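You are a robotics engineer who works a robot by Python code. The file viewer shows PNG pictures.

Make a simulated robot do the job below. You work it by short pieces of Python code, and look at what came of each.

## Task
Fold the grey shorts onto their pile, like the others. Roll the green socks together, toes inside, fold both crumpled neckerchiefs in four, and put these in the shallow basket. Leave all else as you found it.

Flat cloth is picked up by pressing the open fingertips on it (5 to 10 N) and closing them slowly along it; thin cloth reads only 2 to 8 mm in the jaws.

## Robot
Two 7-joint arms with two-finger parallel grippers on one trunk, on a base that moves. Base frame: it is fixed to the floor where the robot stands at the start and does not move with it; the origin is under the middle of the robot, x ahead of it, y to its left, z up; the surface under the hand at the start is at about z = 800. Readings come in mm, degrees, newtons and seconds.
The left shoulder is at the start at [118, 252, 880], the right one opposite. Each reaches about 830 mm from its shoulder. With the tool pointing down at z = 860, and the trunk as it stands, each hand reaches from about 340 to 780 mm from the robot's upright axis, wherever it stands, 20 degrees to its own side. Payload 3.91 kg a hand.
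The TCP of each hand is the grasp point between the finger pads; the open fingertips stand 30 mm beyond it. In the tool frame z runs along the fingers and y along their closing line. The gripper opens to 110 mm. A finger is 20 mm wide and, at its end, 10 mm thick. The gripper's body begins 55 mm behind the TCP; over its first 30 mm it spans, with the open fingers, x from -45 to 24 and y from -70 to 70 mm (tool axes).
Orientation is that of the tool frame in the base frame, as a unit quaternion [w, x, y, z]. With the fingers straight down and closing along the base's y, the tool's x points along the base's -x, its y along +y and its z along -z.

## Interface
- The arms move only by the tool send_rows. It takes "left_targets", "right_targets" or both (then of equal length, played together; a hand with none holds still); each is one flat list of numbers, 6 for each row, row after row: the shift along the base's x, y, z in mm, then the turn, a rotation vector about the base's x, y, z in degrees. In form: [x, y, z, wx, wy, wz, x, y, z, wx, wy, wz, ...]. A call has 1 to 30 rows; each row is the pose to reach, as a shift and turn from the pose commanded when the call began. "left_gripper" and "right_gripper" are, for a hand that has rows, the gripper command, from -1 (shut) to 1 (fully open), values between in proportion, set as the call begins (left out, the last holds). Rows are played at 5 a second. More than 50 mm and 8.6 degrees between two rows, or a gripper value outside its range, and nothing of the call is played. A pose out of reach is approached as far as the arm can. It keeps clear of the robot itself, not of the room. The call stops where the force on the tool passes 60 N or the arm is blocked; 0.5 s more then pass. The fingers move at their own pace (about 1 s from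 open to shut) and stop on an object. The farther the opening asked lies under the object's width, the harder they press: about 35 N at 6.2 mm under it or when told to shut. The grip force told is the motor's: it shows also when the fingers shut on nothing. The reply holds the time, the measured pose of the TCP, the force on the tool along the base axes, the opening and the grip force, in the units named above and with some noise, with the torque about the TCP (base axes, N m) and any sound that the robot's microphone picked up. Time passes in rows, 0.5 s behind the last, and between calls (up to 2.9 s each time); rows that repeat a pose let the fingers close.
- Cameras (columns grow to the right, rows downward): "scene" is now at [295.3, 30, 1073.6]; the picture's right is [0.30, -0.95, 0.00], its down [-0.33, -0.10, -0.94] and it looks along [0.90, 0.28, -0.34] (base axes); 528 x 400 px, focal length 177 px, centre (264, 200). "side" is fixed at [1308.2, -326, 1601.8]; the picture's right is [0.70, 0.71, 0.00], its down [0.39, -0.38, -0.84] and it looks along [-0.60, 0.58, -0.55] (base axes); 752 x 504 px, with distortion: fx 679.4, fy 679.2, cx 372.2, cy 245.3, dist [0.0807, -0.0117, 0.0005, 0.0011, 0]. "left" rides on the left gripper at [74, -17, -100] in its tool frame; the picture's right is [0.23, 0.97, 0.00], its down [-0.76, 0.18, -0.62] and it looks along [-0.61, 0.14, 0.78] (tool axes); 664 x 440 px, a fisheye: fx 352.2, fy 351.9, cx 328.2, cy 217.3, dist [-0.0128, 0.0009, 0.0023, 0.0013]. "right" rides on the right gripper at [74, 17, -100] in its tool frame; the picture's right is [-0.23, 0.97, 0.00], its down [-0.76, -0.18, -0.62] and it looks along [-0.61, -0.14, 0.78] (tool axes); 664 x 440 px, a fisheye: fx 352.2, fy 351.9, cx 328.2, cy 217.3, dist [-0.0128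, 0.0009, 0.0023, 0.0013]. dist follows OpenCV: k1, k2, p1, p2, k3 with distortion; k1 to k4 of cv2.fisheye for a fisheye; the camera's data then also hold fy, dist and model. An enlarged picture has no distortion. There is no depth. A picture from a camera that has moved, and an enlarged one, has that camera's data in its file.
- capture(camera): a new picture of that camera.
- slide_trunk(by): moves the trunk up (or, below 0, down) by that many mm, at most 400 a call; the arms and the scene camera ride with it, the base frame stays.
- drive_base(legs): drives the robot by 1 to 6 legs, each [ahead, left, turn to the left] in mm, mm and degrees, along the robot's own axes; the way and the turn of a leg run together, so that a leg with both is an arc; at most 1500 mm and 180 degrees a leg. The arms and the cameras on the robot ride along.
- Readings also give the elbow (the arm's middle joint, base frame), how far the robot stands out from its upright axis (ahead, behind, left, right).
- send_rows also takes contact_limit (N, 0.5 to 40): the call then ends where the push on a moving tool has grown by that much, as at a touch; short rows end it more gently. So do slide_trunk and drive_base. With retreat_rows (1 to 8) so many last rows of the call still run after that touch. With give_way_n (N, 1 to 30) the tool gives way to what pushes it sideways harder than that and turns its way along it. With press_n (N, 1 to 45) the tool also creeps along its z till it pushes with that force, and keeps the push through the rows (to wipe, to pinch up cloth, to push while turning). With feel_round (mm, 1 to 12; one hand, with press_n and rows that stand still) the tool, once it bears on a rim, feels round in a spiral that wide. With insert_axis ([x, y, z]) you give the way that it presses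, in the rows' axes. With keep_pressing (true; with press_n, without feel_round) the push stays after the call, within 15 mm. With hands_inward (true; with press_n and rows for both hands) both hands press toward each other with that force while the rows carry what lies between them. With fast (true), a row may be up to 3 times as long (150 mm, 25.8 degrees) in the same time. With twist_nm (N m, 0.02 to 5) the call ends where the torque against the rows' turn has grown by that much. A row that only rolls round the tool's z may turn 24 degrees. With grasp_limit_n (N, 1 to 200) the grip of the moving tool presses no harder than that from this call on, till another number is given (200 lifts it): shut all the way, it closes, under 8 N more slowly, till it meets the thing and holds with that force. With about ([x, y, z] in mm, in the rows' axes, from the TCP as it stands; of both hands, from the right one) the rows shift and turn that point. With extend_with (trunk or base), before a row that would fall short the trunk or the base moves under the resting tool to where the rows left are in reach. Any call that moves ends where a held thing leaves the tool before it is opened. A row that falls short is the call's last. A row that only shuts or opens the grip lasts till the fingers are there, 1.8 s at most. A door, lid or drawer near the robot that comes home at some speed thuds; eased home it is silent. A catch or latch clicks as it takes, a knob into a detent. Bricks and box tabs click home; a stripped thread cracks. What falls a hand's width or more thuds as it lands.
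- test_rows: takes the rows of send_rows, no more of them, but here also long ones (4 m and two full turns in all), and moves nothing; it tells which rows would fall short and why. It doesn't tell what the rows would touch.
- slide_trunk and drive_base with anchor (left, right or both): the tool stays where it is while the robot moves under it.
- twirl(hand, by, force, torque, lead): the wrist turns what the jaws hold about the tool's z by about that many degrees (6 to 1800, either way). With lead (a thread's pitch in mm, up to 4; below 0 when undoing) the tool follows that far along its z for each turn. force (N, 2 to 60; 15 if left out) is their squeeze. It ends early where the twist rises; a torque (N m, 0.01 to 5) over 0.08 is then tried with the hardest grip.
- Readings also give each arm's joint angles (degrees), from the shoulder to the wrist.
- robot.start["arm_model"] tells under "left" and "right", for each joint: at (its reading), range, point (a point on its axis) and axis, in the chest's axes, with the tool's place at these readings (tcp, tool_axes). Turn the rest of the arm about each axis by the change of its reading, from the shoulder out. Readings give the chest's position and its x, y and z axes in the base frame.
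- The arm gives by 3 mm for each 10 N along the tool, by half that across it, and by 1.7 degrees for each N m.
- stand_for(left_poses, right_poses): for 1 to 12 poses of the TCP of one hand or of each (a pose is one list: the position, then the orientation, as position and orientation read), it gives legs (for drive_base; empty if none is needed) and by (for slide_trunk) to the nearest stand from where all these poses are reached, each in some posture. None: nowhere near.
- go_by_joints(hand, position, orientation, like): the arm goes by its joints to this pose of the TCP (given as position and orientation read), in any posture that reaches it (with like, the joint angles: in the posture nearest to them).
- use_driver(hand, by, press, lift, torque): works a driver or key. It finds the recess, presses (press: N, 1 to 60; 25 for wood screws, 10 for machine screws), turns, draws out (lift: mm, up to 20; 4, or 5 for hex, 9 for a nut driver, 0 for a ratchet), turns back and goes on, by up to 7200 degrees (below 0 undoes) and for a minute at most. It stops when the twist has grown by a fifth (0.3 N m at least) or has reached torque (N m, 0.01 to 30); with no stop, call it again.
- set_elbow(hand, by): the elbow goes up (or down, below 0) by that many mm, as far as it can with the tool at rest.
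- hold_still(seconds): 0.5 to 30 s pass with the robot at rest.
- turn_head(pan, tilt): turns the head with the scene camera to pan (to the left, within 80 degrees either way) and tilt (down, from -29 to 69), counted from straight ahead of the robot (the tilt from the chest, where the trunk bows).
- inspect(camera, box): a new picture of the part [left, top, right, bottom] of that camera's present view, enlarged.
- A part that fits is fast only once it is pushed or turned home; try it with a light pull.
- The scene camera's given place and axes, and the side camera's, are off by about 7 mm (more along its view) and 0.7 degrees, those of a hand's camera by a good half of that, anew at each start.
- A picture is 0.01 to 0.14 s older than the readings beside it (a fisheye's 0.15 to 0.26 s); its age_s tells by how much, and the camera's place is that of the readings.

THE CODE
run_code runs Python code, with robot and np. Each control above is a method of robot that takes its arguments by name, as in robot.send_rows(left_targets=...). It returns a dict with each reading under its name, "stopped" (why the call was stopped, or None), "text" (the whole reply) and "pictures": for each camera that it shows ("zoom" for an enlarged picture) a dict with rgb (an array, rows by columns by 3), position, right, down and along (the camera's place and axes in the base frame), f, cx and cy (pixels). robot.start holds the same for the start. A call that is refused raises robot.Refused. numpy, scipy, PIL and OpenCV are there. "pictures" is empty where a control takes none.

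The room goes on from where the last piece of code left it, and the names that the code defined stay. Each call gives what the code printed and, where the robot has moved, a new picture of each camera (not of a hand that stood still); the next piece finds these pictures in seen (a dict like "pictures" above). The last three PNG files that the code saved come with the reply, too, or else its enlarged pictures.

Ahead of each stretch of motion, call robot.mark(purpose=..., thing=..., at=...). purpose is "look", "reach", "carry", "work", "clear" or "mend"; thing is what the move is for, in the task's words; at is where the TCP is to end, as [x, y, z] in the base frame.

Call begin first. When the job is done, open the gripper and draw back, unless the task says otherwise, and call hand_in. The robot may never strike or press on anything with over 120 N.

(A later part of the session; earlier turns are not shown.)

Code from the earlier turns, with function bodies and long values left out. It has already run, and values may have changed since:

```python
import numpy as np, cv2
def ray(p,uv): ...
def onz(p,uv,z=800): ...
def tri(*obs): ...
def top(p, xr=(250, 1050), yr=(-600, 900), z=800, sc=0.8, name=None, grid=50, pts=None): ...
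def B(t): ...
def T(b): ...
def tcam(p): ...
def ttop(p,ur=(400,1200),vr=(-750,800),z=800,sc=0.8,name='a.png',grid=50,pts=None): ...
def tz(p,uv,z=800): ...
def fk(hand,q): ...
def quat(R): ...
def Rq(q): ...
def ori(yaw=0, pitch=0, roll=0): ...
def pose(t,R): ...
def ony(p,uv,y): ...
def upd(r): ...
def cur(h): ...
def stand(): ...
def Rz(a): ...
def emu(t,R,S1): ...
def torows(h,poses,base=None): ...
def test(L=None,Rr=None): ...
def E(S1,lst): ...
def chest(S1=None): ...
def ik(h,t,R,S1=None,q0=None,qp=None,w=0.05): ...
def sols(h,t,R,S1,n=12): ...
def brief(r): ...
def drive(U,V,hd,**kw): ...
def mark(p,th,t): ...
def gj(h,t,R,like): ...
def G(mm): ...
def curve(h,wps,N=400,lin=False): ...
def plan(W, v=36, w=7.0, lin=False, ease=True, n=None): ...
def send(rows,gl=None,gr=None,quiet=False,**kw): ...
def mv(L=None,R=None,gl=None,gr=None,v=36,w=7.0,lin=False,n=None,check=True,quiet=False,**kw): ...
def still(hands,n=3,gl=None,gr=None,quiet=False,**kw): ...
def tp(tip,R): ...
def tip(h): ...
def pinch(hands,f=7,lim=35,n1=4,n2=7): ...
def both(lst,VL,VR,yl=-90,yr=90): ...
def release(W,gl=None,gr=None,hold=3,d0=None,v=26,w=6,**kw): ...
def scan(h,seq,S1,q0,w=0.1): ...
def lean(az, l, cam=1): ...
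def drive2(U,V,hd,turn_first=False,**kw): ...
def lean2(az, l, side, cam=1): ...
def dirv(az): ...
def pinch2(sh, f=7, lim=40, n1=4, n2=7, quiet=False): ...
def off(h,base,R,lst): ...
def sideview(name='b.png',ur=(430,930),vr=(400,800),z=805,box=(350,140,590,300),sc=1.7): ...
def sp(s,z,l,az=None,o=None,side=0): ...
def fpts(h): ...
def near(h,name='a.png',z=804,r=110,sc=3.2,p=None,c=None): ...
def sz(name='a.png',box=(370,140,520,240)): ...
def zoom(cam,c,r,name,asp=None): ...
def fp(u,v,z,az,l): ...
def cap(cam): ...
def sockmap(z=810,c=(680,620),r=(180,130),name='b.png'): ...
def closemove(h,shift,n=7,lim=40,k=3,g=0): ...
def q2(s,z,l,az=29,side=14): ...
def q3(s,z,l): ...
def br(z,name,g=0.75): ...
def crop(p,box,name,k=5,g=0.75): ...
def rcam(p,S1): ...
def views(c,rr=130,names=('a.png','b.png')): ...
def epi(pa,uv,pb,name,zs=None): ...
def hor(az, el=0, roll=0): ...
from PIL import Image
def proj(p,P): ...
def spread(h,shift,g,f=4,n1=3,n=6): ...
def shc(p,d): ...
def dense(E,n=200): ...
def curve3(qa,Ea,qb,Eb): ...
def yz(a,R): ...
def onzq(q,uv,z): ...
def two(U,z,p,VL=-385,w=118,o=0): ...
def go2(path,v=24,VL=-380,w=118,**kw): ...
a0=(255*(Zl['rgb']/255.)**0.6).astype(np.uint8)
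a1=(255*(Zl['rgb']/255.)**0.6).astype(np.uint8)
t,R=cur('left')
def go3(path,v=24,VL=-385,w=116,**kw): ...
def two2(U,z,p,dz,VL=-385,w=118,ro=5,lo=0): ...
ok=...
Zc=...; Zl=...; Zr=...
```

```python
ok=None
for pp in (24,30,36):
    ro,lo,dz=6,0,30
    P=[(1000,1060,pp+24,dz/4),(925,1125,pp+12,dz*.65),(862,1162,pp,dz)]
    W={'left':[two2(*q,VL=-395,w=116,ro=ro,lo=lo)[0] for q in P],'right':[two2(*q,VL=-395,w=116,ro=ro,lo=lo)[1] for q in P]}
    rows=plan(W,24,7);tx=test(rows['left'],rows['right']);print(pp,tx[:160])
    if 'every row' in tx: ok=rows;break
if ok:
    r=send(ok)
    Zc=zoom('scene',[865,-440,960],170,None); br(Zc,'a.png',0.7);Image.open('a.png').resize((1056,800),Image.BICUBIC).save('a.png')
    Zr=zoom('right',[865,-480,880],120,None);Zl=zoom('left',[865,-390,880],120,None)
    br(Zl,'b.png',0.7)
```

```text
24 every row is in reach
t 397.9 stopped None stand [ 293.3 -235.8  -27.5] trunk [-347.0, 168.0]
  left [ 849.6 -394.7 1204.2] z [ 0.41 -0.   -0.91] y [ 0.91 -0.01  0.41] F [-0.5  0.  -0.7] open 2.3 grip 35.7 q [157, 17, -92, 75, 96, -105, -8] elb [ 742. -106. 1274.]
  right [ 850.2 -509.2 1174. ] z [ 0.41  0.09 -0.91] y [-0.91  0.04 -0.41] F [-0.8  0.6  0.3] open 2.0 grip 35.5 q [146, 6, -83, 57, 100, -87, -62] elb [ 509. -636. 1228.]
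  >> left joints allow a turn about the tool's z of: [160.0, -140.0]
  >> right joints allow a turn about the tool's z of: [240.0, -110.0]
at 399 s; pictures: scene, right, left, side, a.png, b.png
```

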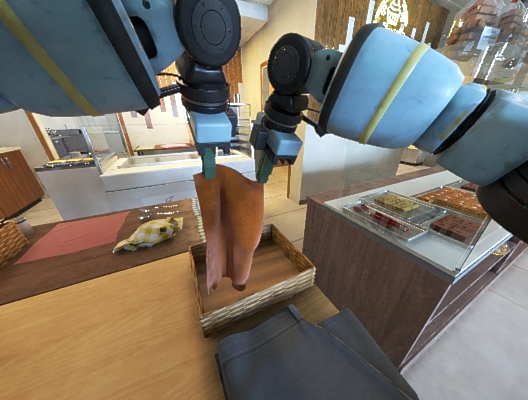

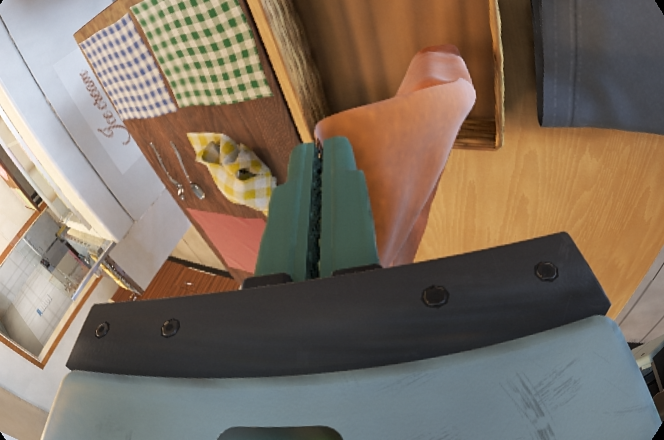

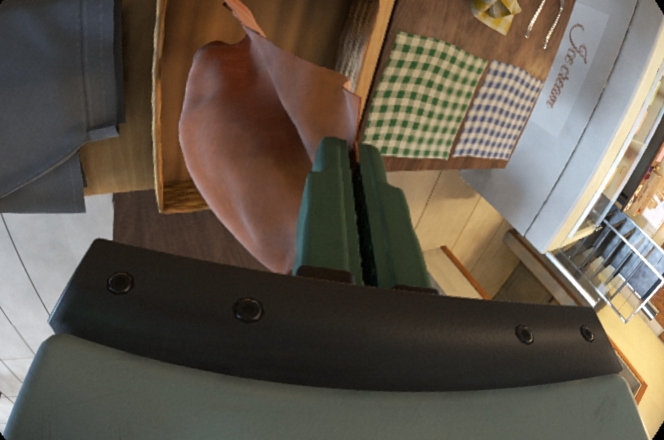

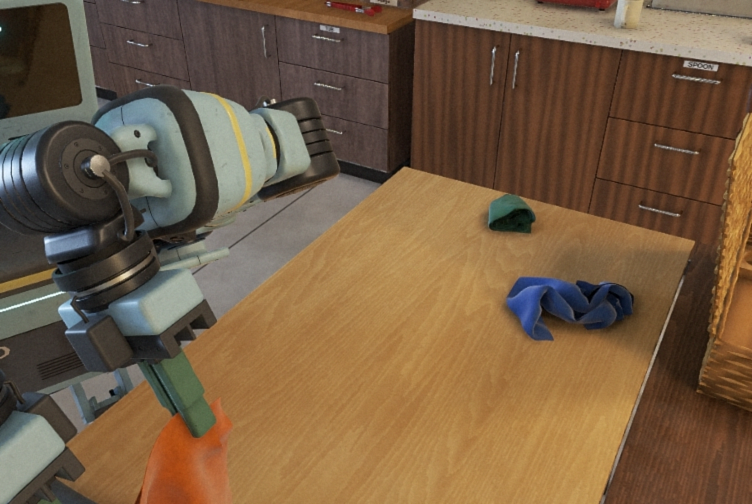

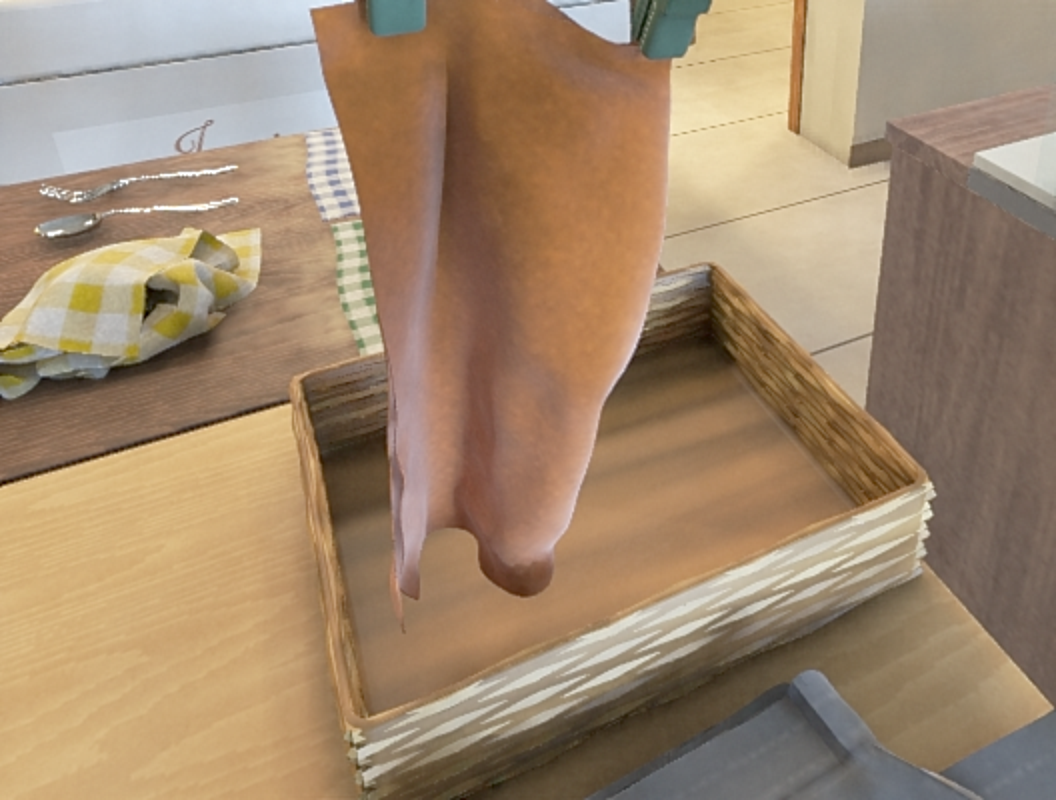

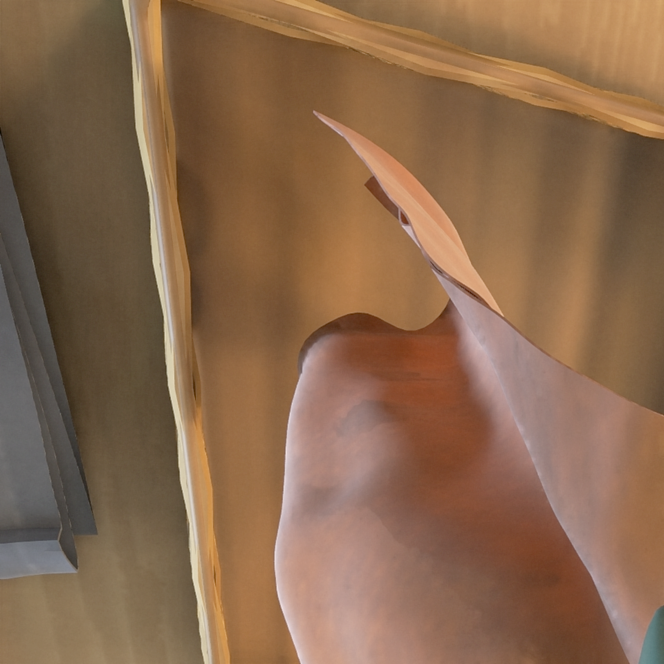

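```python
a=two2(858,1160,28,-24,VL=-385,w=117,ro=2,lo=4)
r=mv(L=[a[0]],R=[a[1]],v=14)
Zc=zoom('scene',[865,-440,960],170,None); br(Zc,'a.png',0.7);Image.open('a.png').resize((1056,800),Image.BICUBIC).save('a.png')
Zl=zoom('left',[865,-410,880],130,None);br(Zl,'b.png',0.7)
```

```text
t 402.8 stopped None stand [ 293.3 -235.8  -27.5] trunk [-347.0, 168.0]
  left [ 844.8 -383.2 1174.4] z [ 0.46 -0.06 -0.88] y [0.89 0.03 0.46] F [-0.6 -0.  -0.4] open 2.3 grip 34.9 q [155, 23, -91, 88, 93, -100, 0] elb [ 757.  -74. 1260.]
  right [ 844.6 -500.8 1198.7] z [ 0.46  0.04 -0.88] y [-0.89  0.01 -0.46] F [-0.8  0.3  0. ] open 2.0 grip 34.7 q [149, 6, -83, 60, 98, -87, -60] elb [ 503. -632. 1242.]
  >> left joints allow a turn about the tool's z of: [170.0, -170.0]
  >> right joints allow a turn about the tool's z of: [140.0, -110.0]
at 403 s; pictures: scene, right, left, side, a.png, b.png
```

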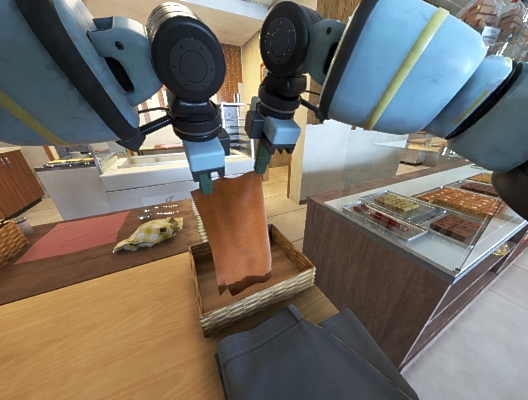

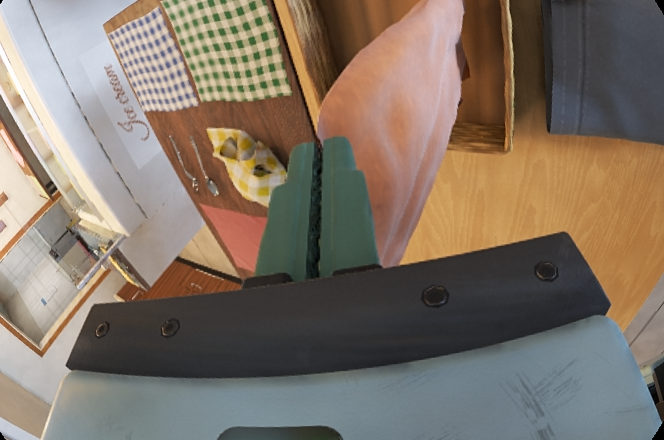

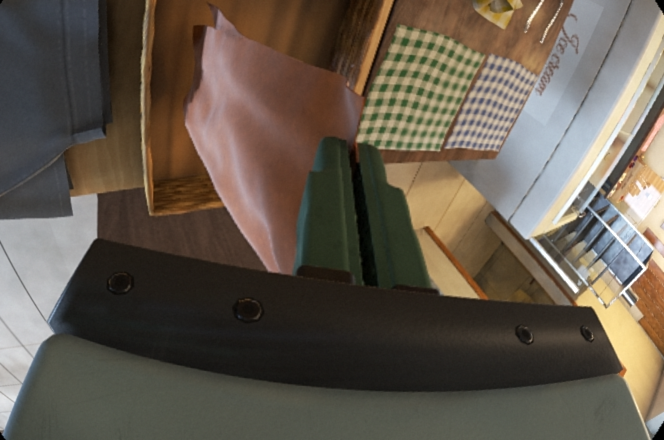

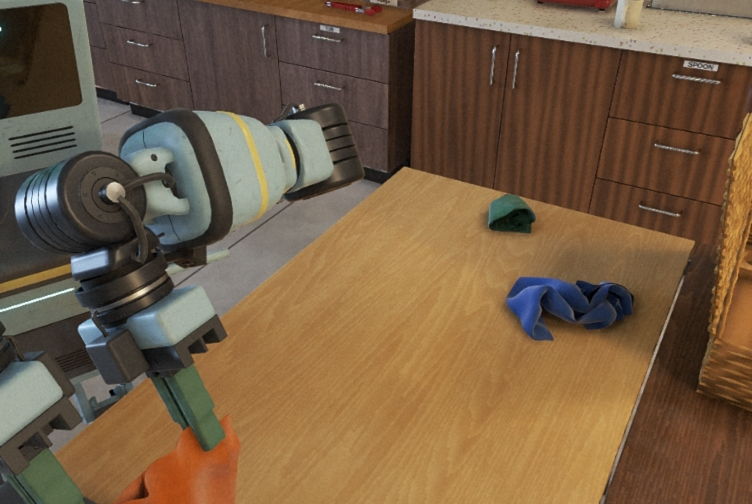

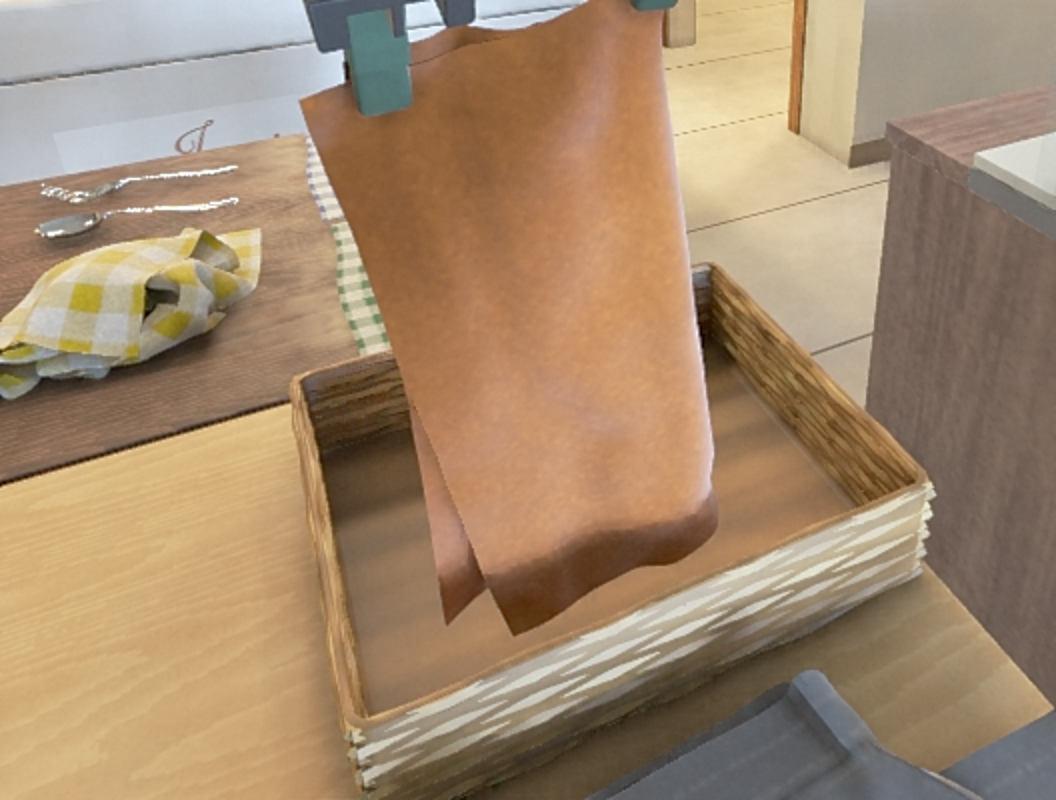

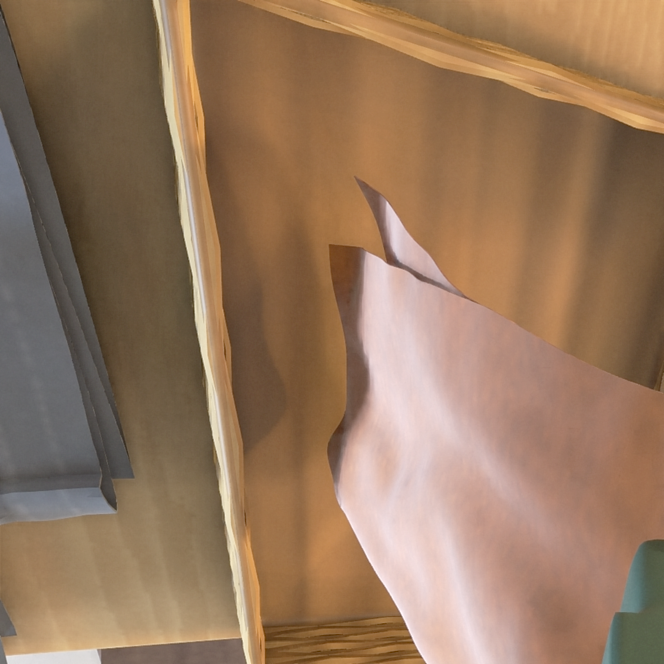

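```python
def go4(path,v=20,w=117,**kw):
    P=[two2(U,z,p,dz,VL=VL,w=w,ro=2,lo=2) for U,z,p,dz,VL in path]
    return mv(L=[p[0] for p in P],R=[p[1] for p in P],v=v,**kw)
mark('work','orange neckerchief',[978,-440,1005])
r=go4([(826,1150,24,-24,-347)],v=12,quiet=True)
r=go4([(832,1138,25,-20,-349),(865,1119,29,-10,-360),(918,1072,37,-3,-375),(965,1020,44,0,-382),(1000,984,48,0,-384)],v=18)
Zc=zoom('scene',[890,-440,860],130,None); br(Zc,'b.png',0.7);Image.open('b.png').resize((1056,800),Image.BICUBIC).save('b.png')
top(tcam(Zc),(780,1080),(-680,-300),808,2.2,'a.png',grid=20)
Zl=zoom('left',[880,-410,820],130,None);br(Zl,'c.png',0.7)
```

```text
t 408.6 stopped None stand [ 293.3 -235.8  -27.5] trunk [-347.0, 168.0]
  left [ 978.2 -382.2 1004.3] z [ 0.74 -0.03 -0.67] y [0.67 0.03 0.74] F [-0.6 -0.  -0.7] open 2.3 grip 34.9 q [139, 26, -108, 90, 58, -80, 7] elb [ 795.  -74. 1175.]
  right [ 977.9 -501.6 1004.2] z [ 0.74  0.02 -0.67] y [-0.67  0.02 -0.74] F [-0.8  0.7  0.2] open 2.0 grip 34.9 q [128, 0, -94, 55, 73, -49, -53] elb [ 551. -619. 1124.]
  >> left joints allow a turn about the tool's z of: [190.0, -240.0]
  >> right joints allow a turn about the tool's z of: [250.0, -120.0]
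at 409 s; pictures: scene, right, left, side, b.png, a.png, c.png
```

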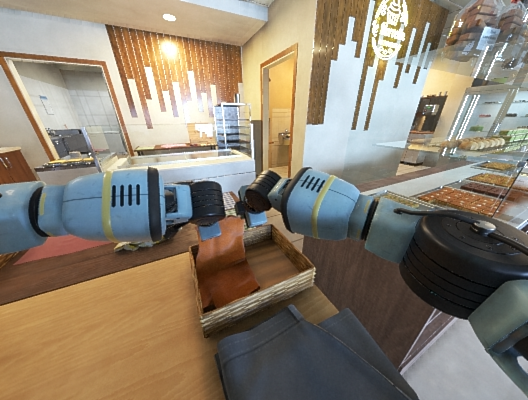

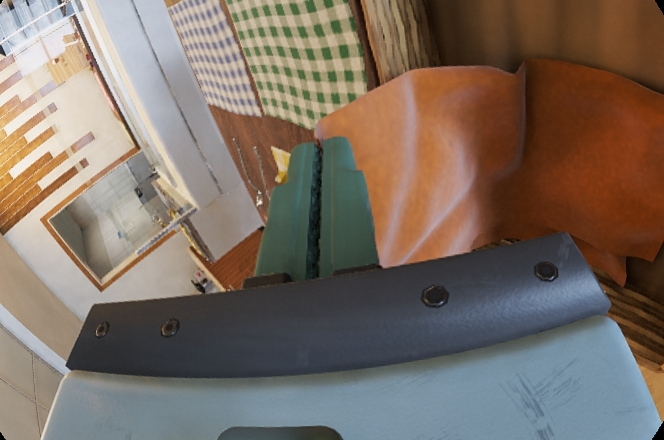

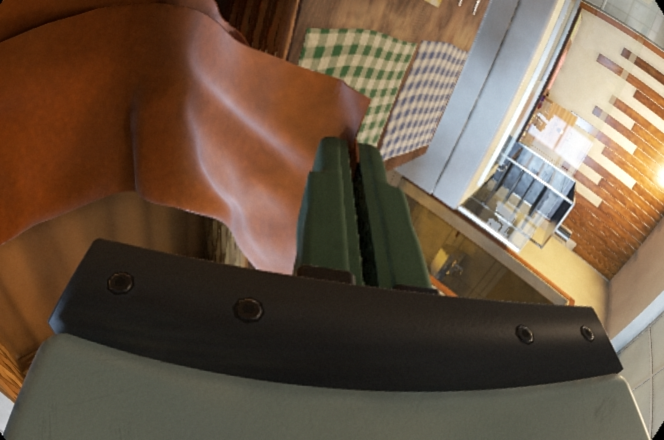

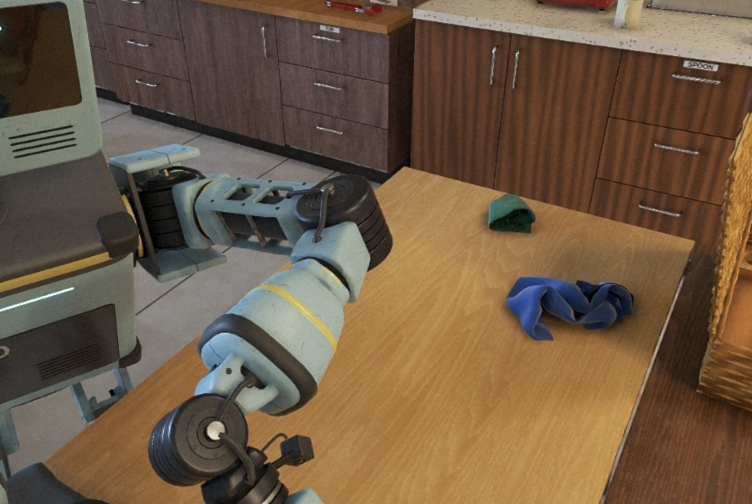

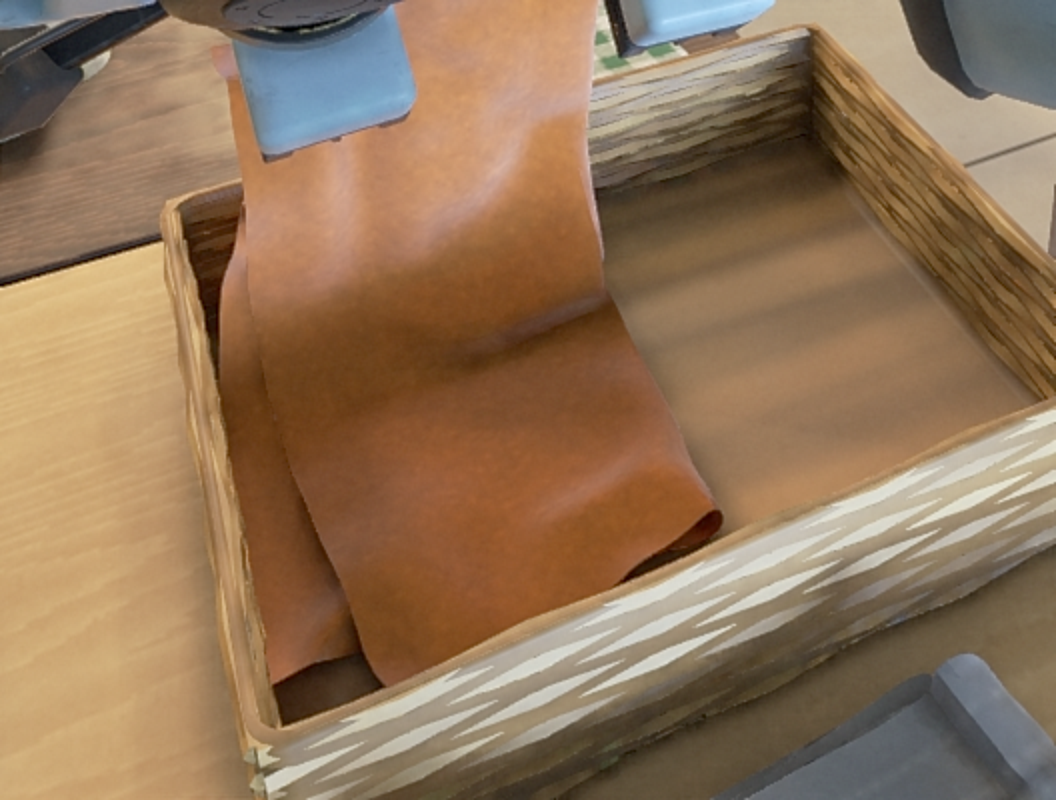

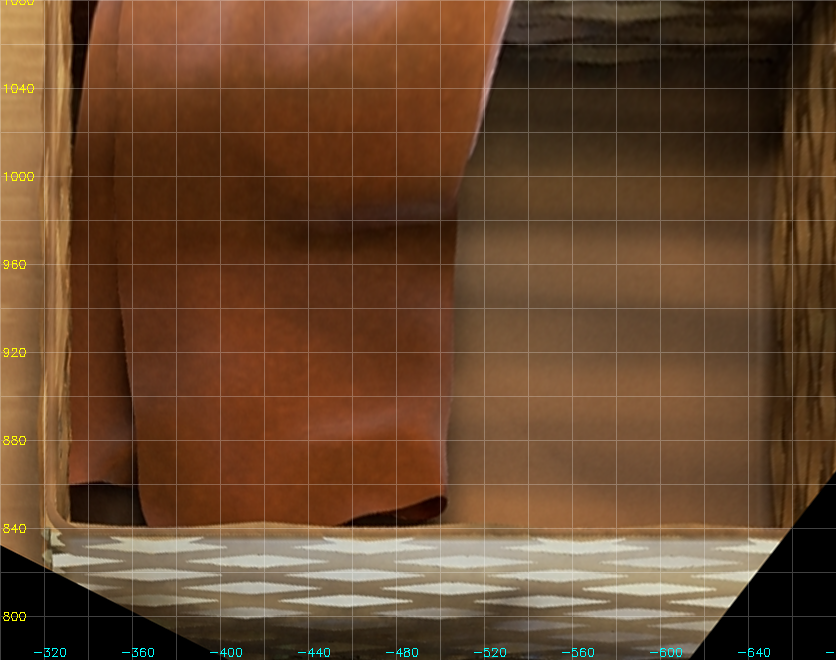

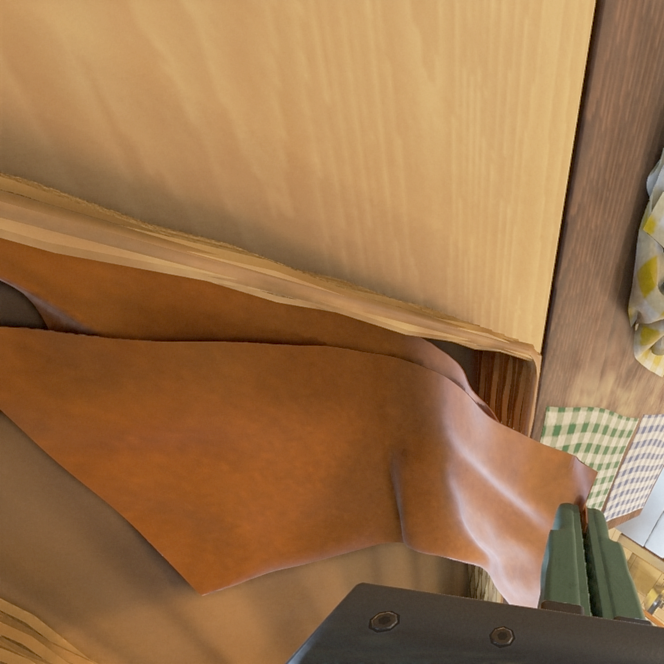

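```python
mark('work','orange neckerchief',[850,-440,862])
r=go4([(968,972,40,0,-383),(915,930,28,0,-382),(868,868,16,0,-381),(854,836,12,0,-381)],v=18)
Zc=zoom('scene',[890,-440,860],130,None); br(Zc,'b.png',0.7);Image.open('b.png').resize((1056,800),Image.BICUBIC).save('b.png')
pl=cap('left');pr=cap('right')
near('left',name='a.png',p=pl,z=812,r=110,sc=3)
near('right',name='c.png',p=pr,z=812,r=110,sc=3)
```

```text
t 412.3 stopped None stand [ 293.3 -235.8  -27.5] trunk [-347.0, 168.0]
  left [ 847.5 -380.3  865.2] z [ 0.21 -0.03 -0.98] y [0.98 0.   0.21] F [-0.4  0.3 -0.1] open 2.3 grip 35.1 q [127, 28, -104, 97, 82, -78, 8] elb [ 806.  -71. 1110.]
  right [ 847.3 -499.   864.6] z [ 0.21  0.03 -0.98] y [-0.98  0.   -0.21] F [-0.7  0.1  0.2] open 2.0 grip 34.8 q [122, 6, -98, 68, 88, -72, -55] elb [ 537. -652. 1084.]
  >> left joints allow a turn about the tool's z of: [180.0, -160.0]
  >> right joints allow a turn about the tool's z of: [220.0, -110.0]
at 412 s; pictures: scene, right, left, side, b.png, a.png, c.png
```

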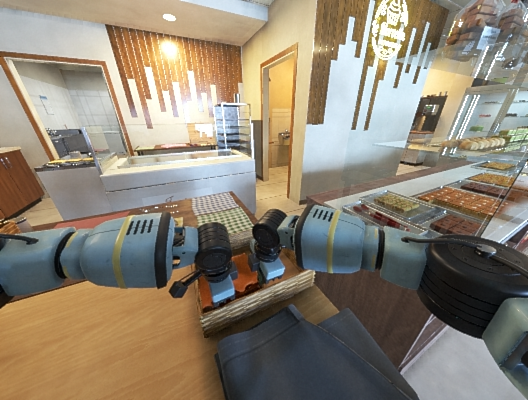

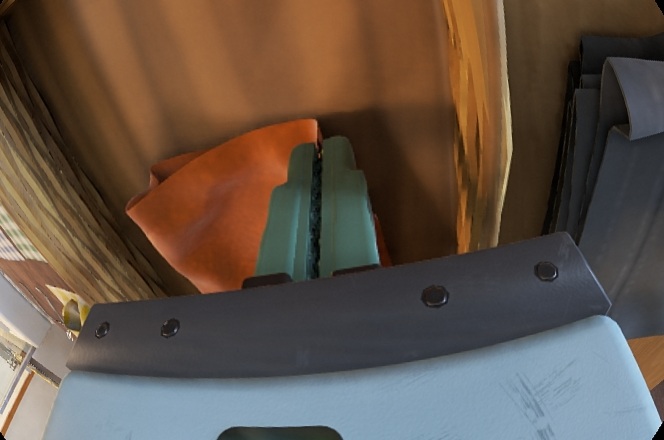

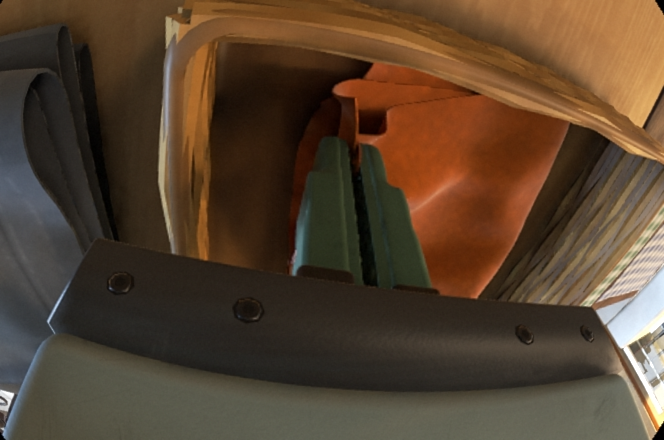

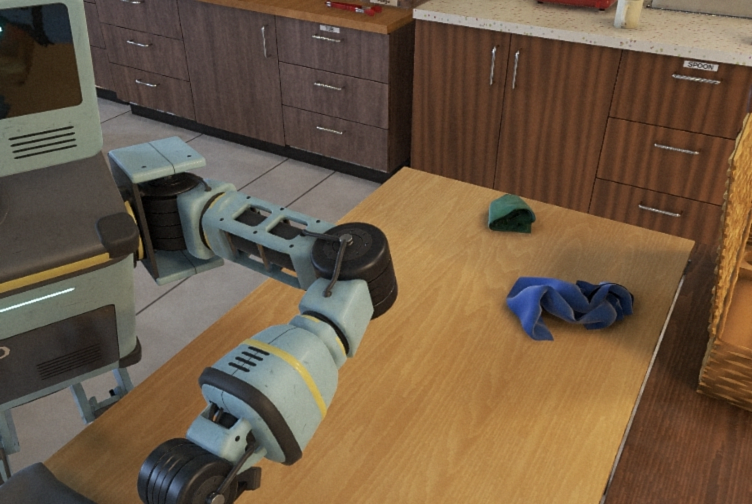

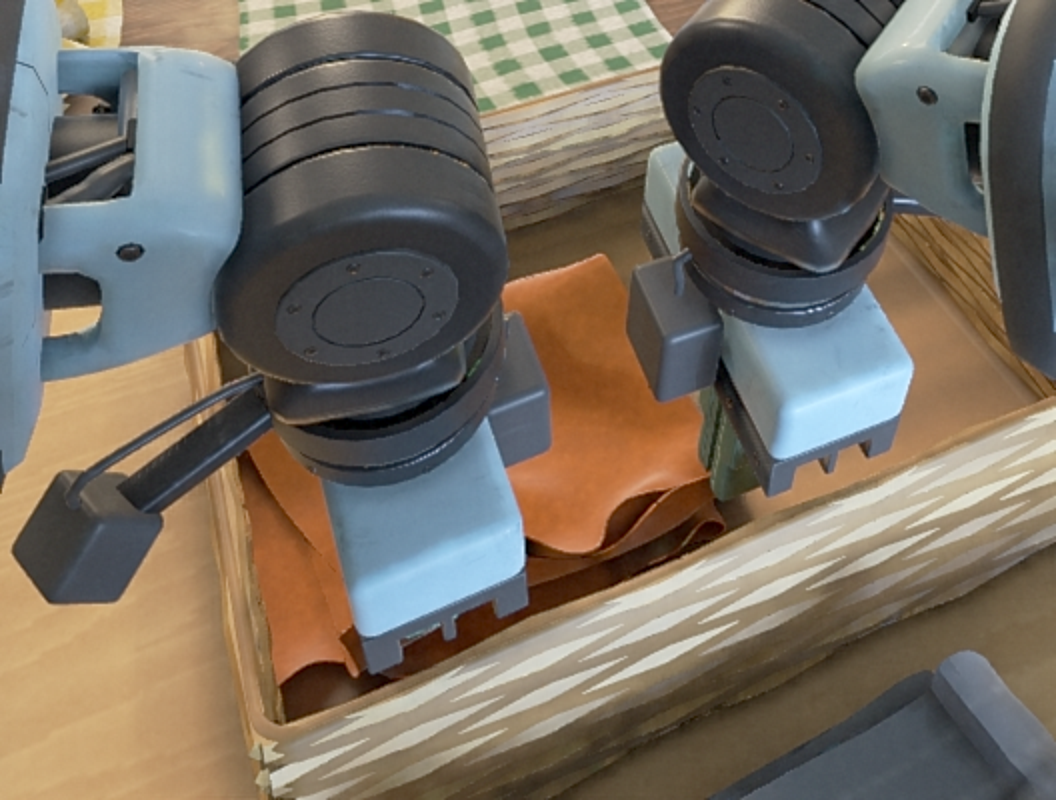

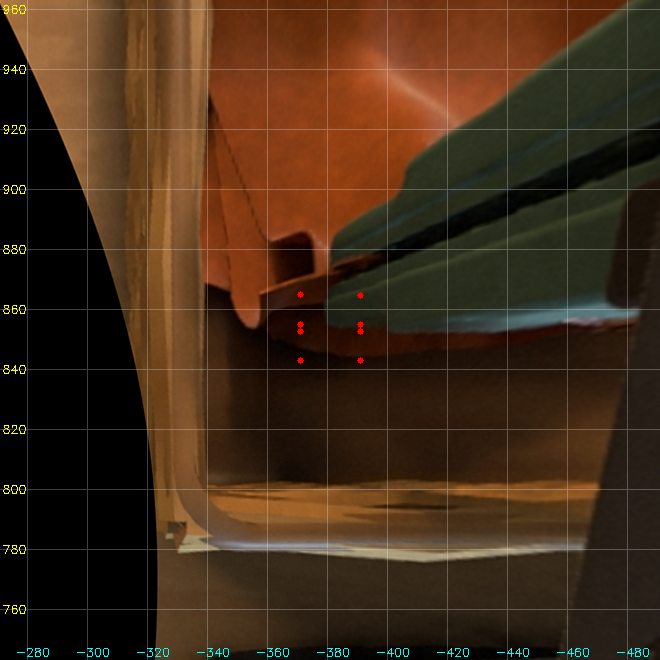

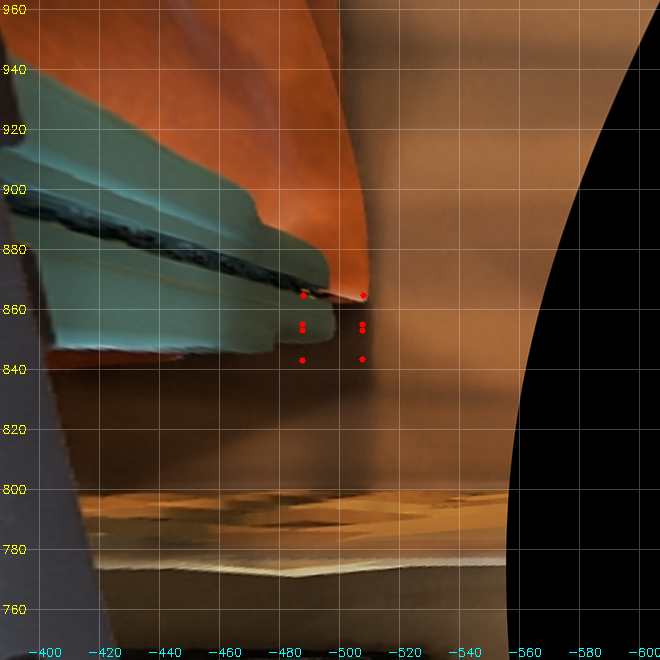

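```python
r=go4([(855,827,11,0,-380)],v=10,quiet=True)
mark('clear','orange neckerchief',[760,-260,1010])
r=release({'left':[tp([848,-378,880],ori(-90,11,-2)),tp([810,-340,950],ori(-90,12,0)),tp([745,-190,1010],ori(-90,10,0))],
           'right':[tp([848,-499,880],ori(90,11,2)),tp([815,-530,950],ori(90,12,0)),tp([720,-600,1010],ori(80,10,0))]},gl=24,gr=20,hold=3,v=32)
Zc=zoom('scene',[910,-440,840],120,None); br(Zc,'b.png',0.8);Image.open('b.png').resize((1056,800),Image.BICUBIC).save('b.png')
top(tcam(Zc),(780,1080),(-680,-300),814,2.2,'a.png',grid=20)
Zl=zoom('left',[920,-420,820],130,None);br(Zl,'c.png',0.7)
```

```text
t 416.6 stopped None stand [ 293.3 -235.8  -27.5] trunk [-347.0, 168.0]
  left [ 739.7 -189.9 1039.4] z [ 0.18 -0.   -0.98] y [0.98 0.   0.18] F [-0.6  0.3 -0.1] open 24.1 grip 0.1 q [150, 58, -92, 133, 107, -98, 13] elb [ 754.  112. 1180.]
  right [ 714.1 -599.4 1039.1] z [ 0.18 -0.   -0.98] y [-0.97  0.17 -0.17] F [-0.6  0.1 -0.2] open 20.1 grip 0.1 q [140, 33, -91, 96, 100, -90, -43] elb [ 422. -760. 1176.]
  >> left joints allow a turn about the tool's z of: [180.0, -160.0]
  >> right joints allow a turn about the tool's z of: [230.0, -130.0]
at 417 s; pictures: scene, right, left, side, b.png, a.png, c.png
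```

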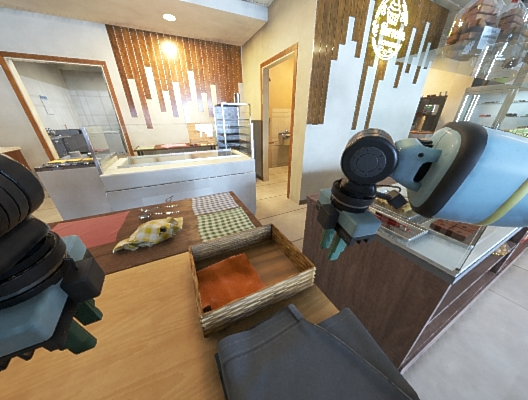

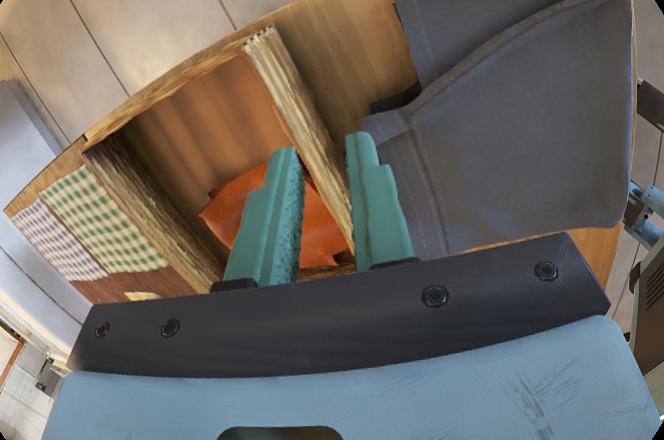

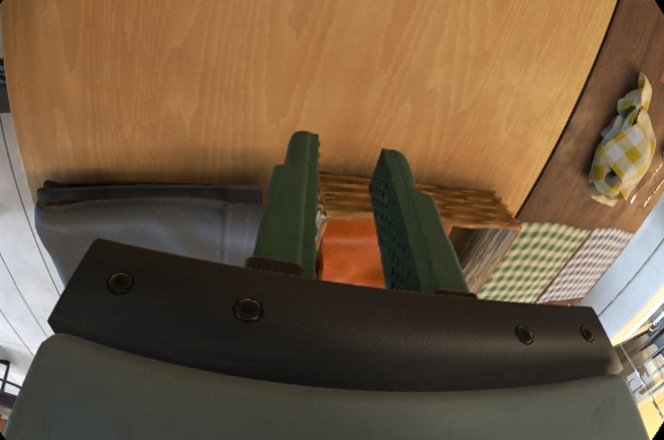

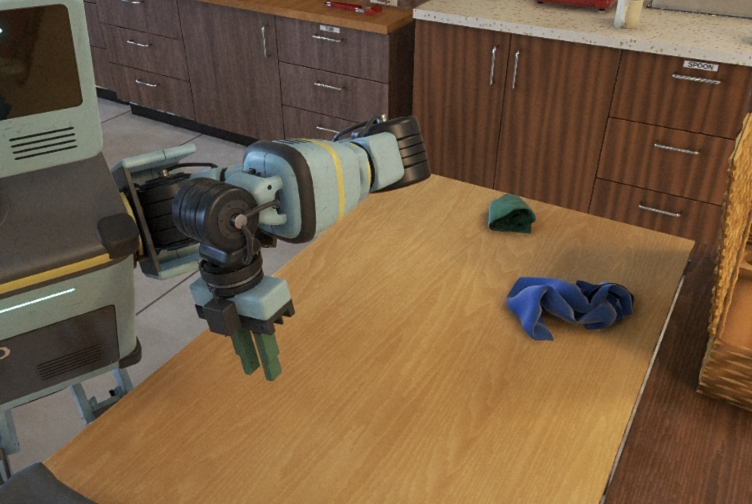

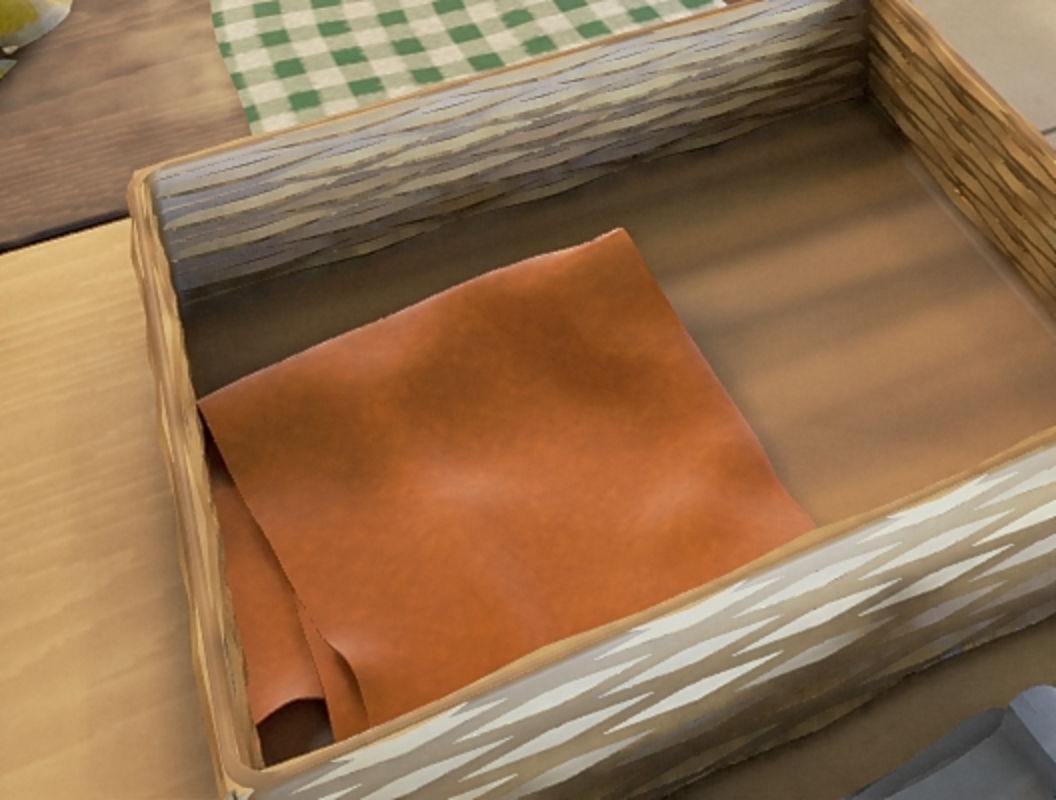

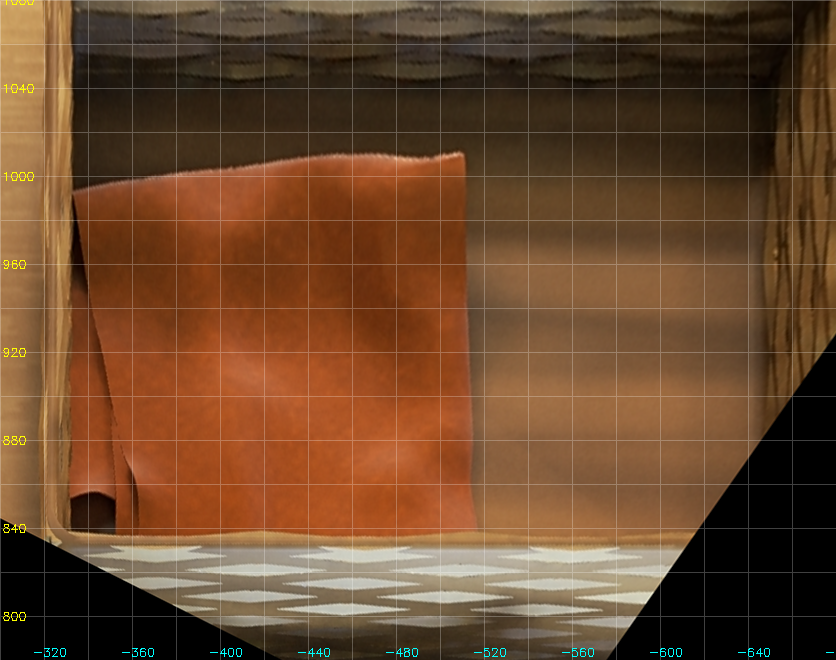

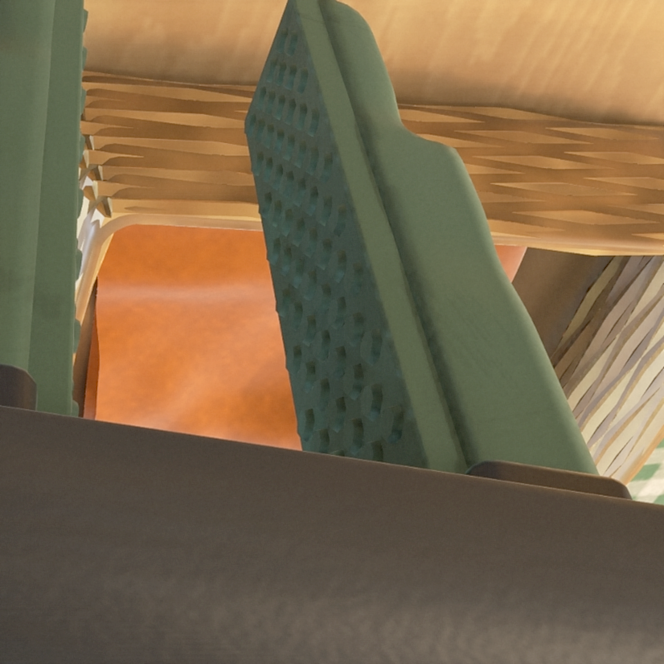

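```python
ZB1=zoom('side',[965,390,820],130,None);br(ZB1,'a.png',0.65)
ZB3=zoom('side',[975,305,815],45,None);br(ZB3,'b.png',0.65)
ZB4=zoom('side',[905,420,815],55,None);br(ZB4,'c.png',0.65)
```

```text
at 417 s; pictures: a.png, b.png, c.png
```

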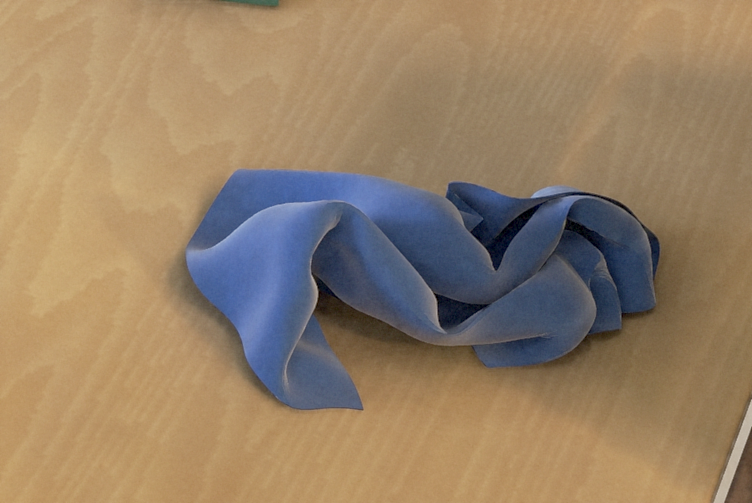

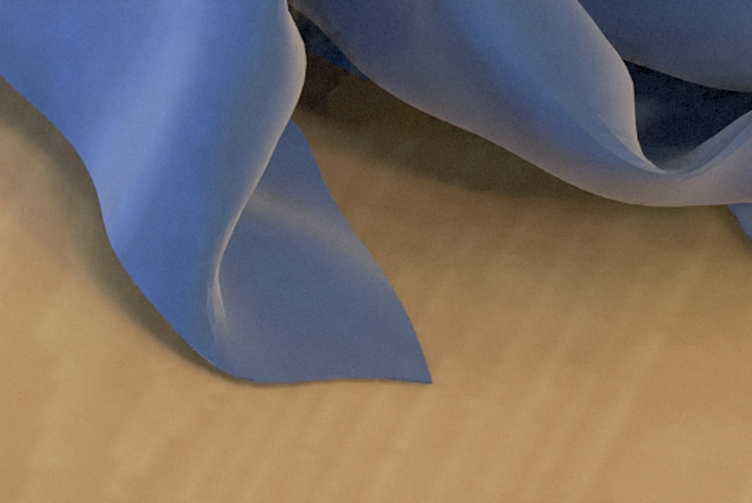

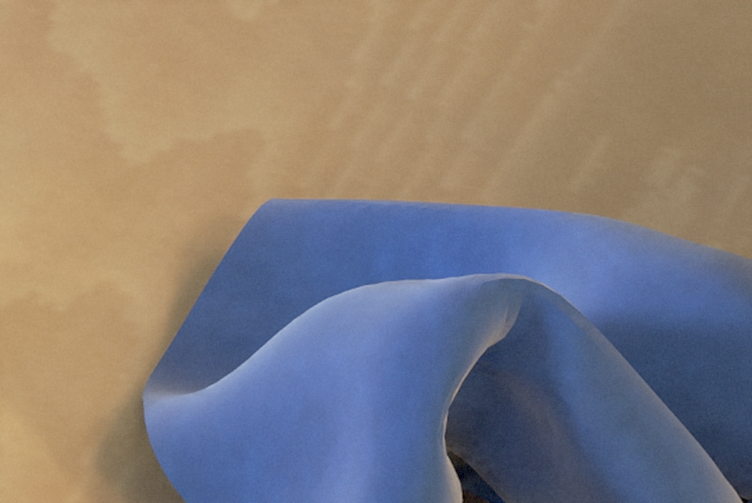

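```python
mark('reach','blue neckerchief',[940,335,930])
drive2(272,125,-8)
print(tip('left'),tip('right'))
ZBc=zoom('scene',[950,370,820],100,None);br(ZBc,'a.png',0.65);Image.open('a.png').resize((1056,800),Image.BICUBIC).save('a.png')
r=mv(L=[tp([830,345,975],ori(-85,12)),tp([925,335,915],ori(-80,12))],R=[tp([780,-40,1020],ori(85,15,15)),tp([760,-60,1030],ori(90,15,30))],gl=45,gr=40,v=34)
pl=cap('left')
near('left',name='b.png',p=pl,z=815,r=120,sc=3,c=np.array([950,350,0]))
ZBl=zoom('left',[945,335,820],80,None);br(ZBl,'c.png',0.6)
```

```text
t 421.1 stopped None stand [271.6 124.6  -7.9] trunk [-346.0, 168.0]
  left [ 677.   316.2 1039.4] z [ 0.16  0.06 -0.98] y [0.93 0.33 0.17] F [-0.8  0.1 -0.3] open 24.1 grip 0.0 q [150, 58, -92, 133, 107, -98, 13] elb [ 590.  605. 1180.]
  right [ 788.8  -78.5 1039.4] z [ 0.17  0.06 -0.98] y [-0.97 -0.16 -0.17] F [-0.8 -0.3 -0.1] open 20.1 grip 0.1 q [140, 33, -91, 96, 100, -90, -43] elb [ 566. -327. 1177.]
[ 681.91694466  317.94757807 1009.86100773] [ 793.74216363  -76.81379492 1009.86690274]
t 423.5 stopped None stand [271.6 124.7  -7.8] trunk [-346.0, 168.0]
  left [918.7 335.4 943.9] z [ 0.21  0.   -0.98] y [0.96 0.17 0.21] F [-0.7  0.1 -0.2] open 45.2 grip 0.0 q [131, 46, -98, 87, 88, -82, -31] elb [ 655.  547. 1125.]
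  right [ 752.   -74.2 1054.6] z [ 0.26  0.49 -0.84] y [-0.97  0.13 -0.22] F [-0.9 -0.4  0.2] open 39.9 grip 0.1 q [132, 49, -80, 110, 107, -71, -31] elb [ 512. -395. 1132.]
  >> left joints allow a turn about the tool's z of: [140.0, -200.0]
  >> right joints allow a turn about the tool's z of: [220.0, -140.0]
at 423 s; pictures: scene, right, left, side, a.png, b.png, c.png
```

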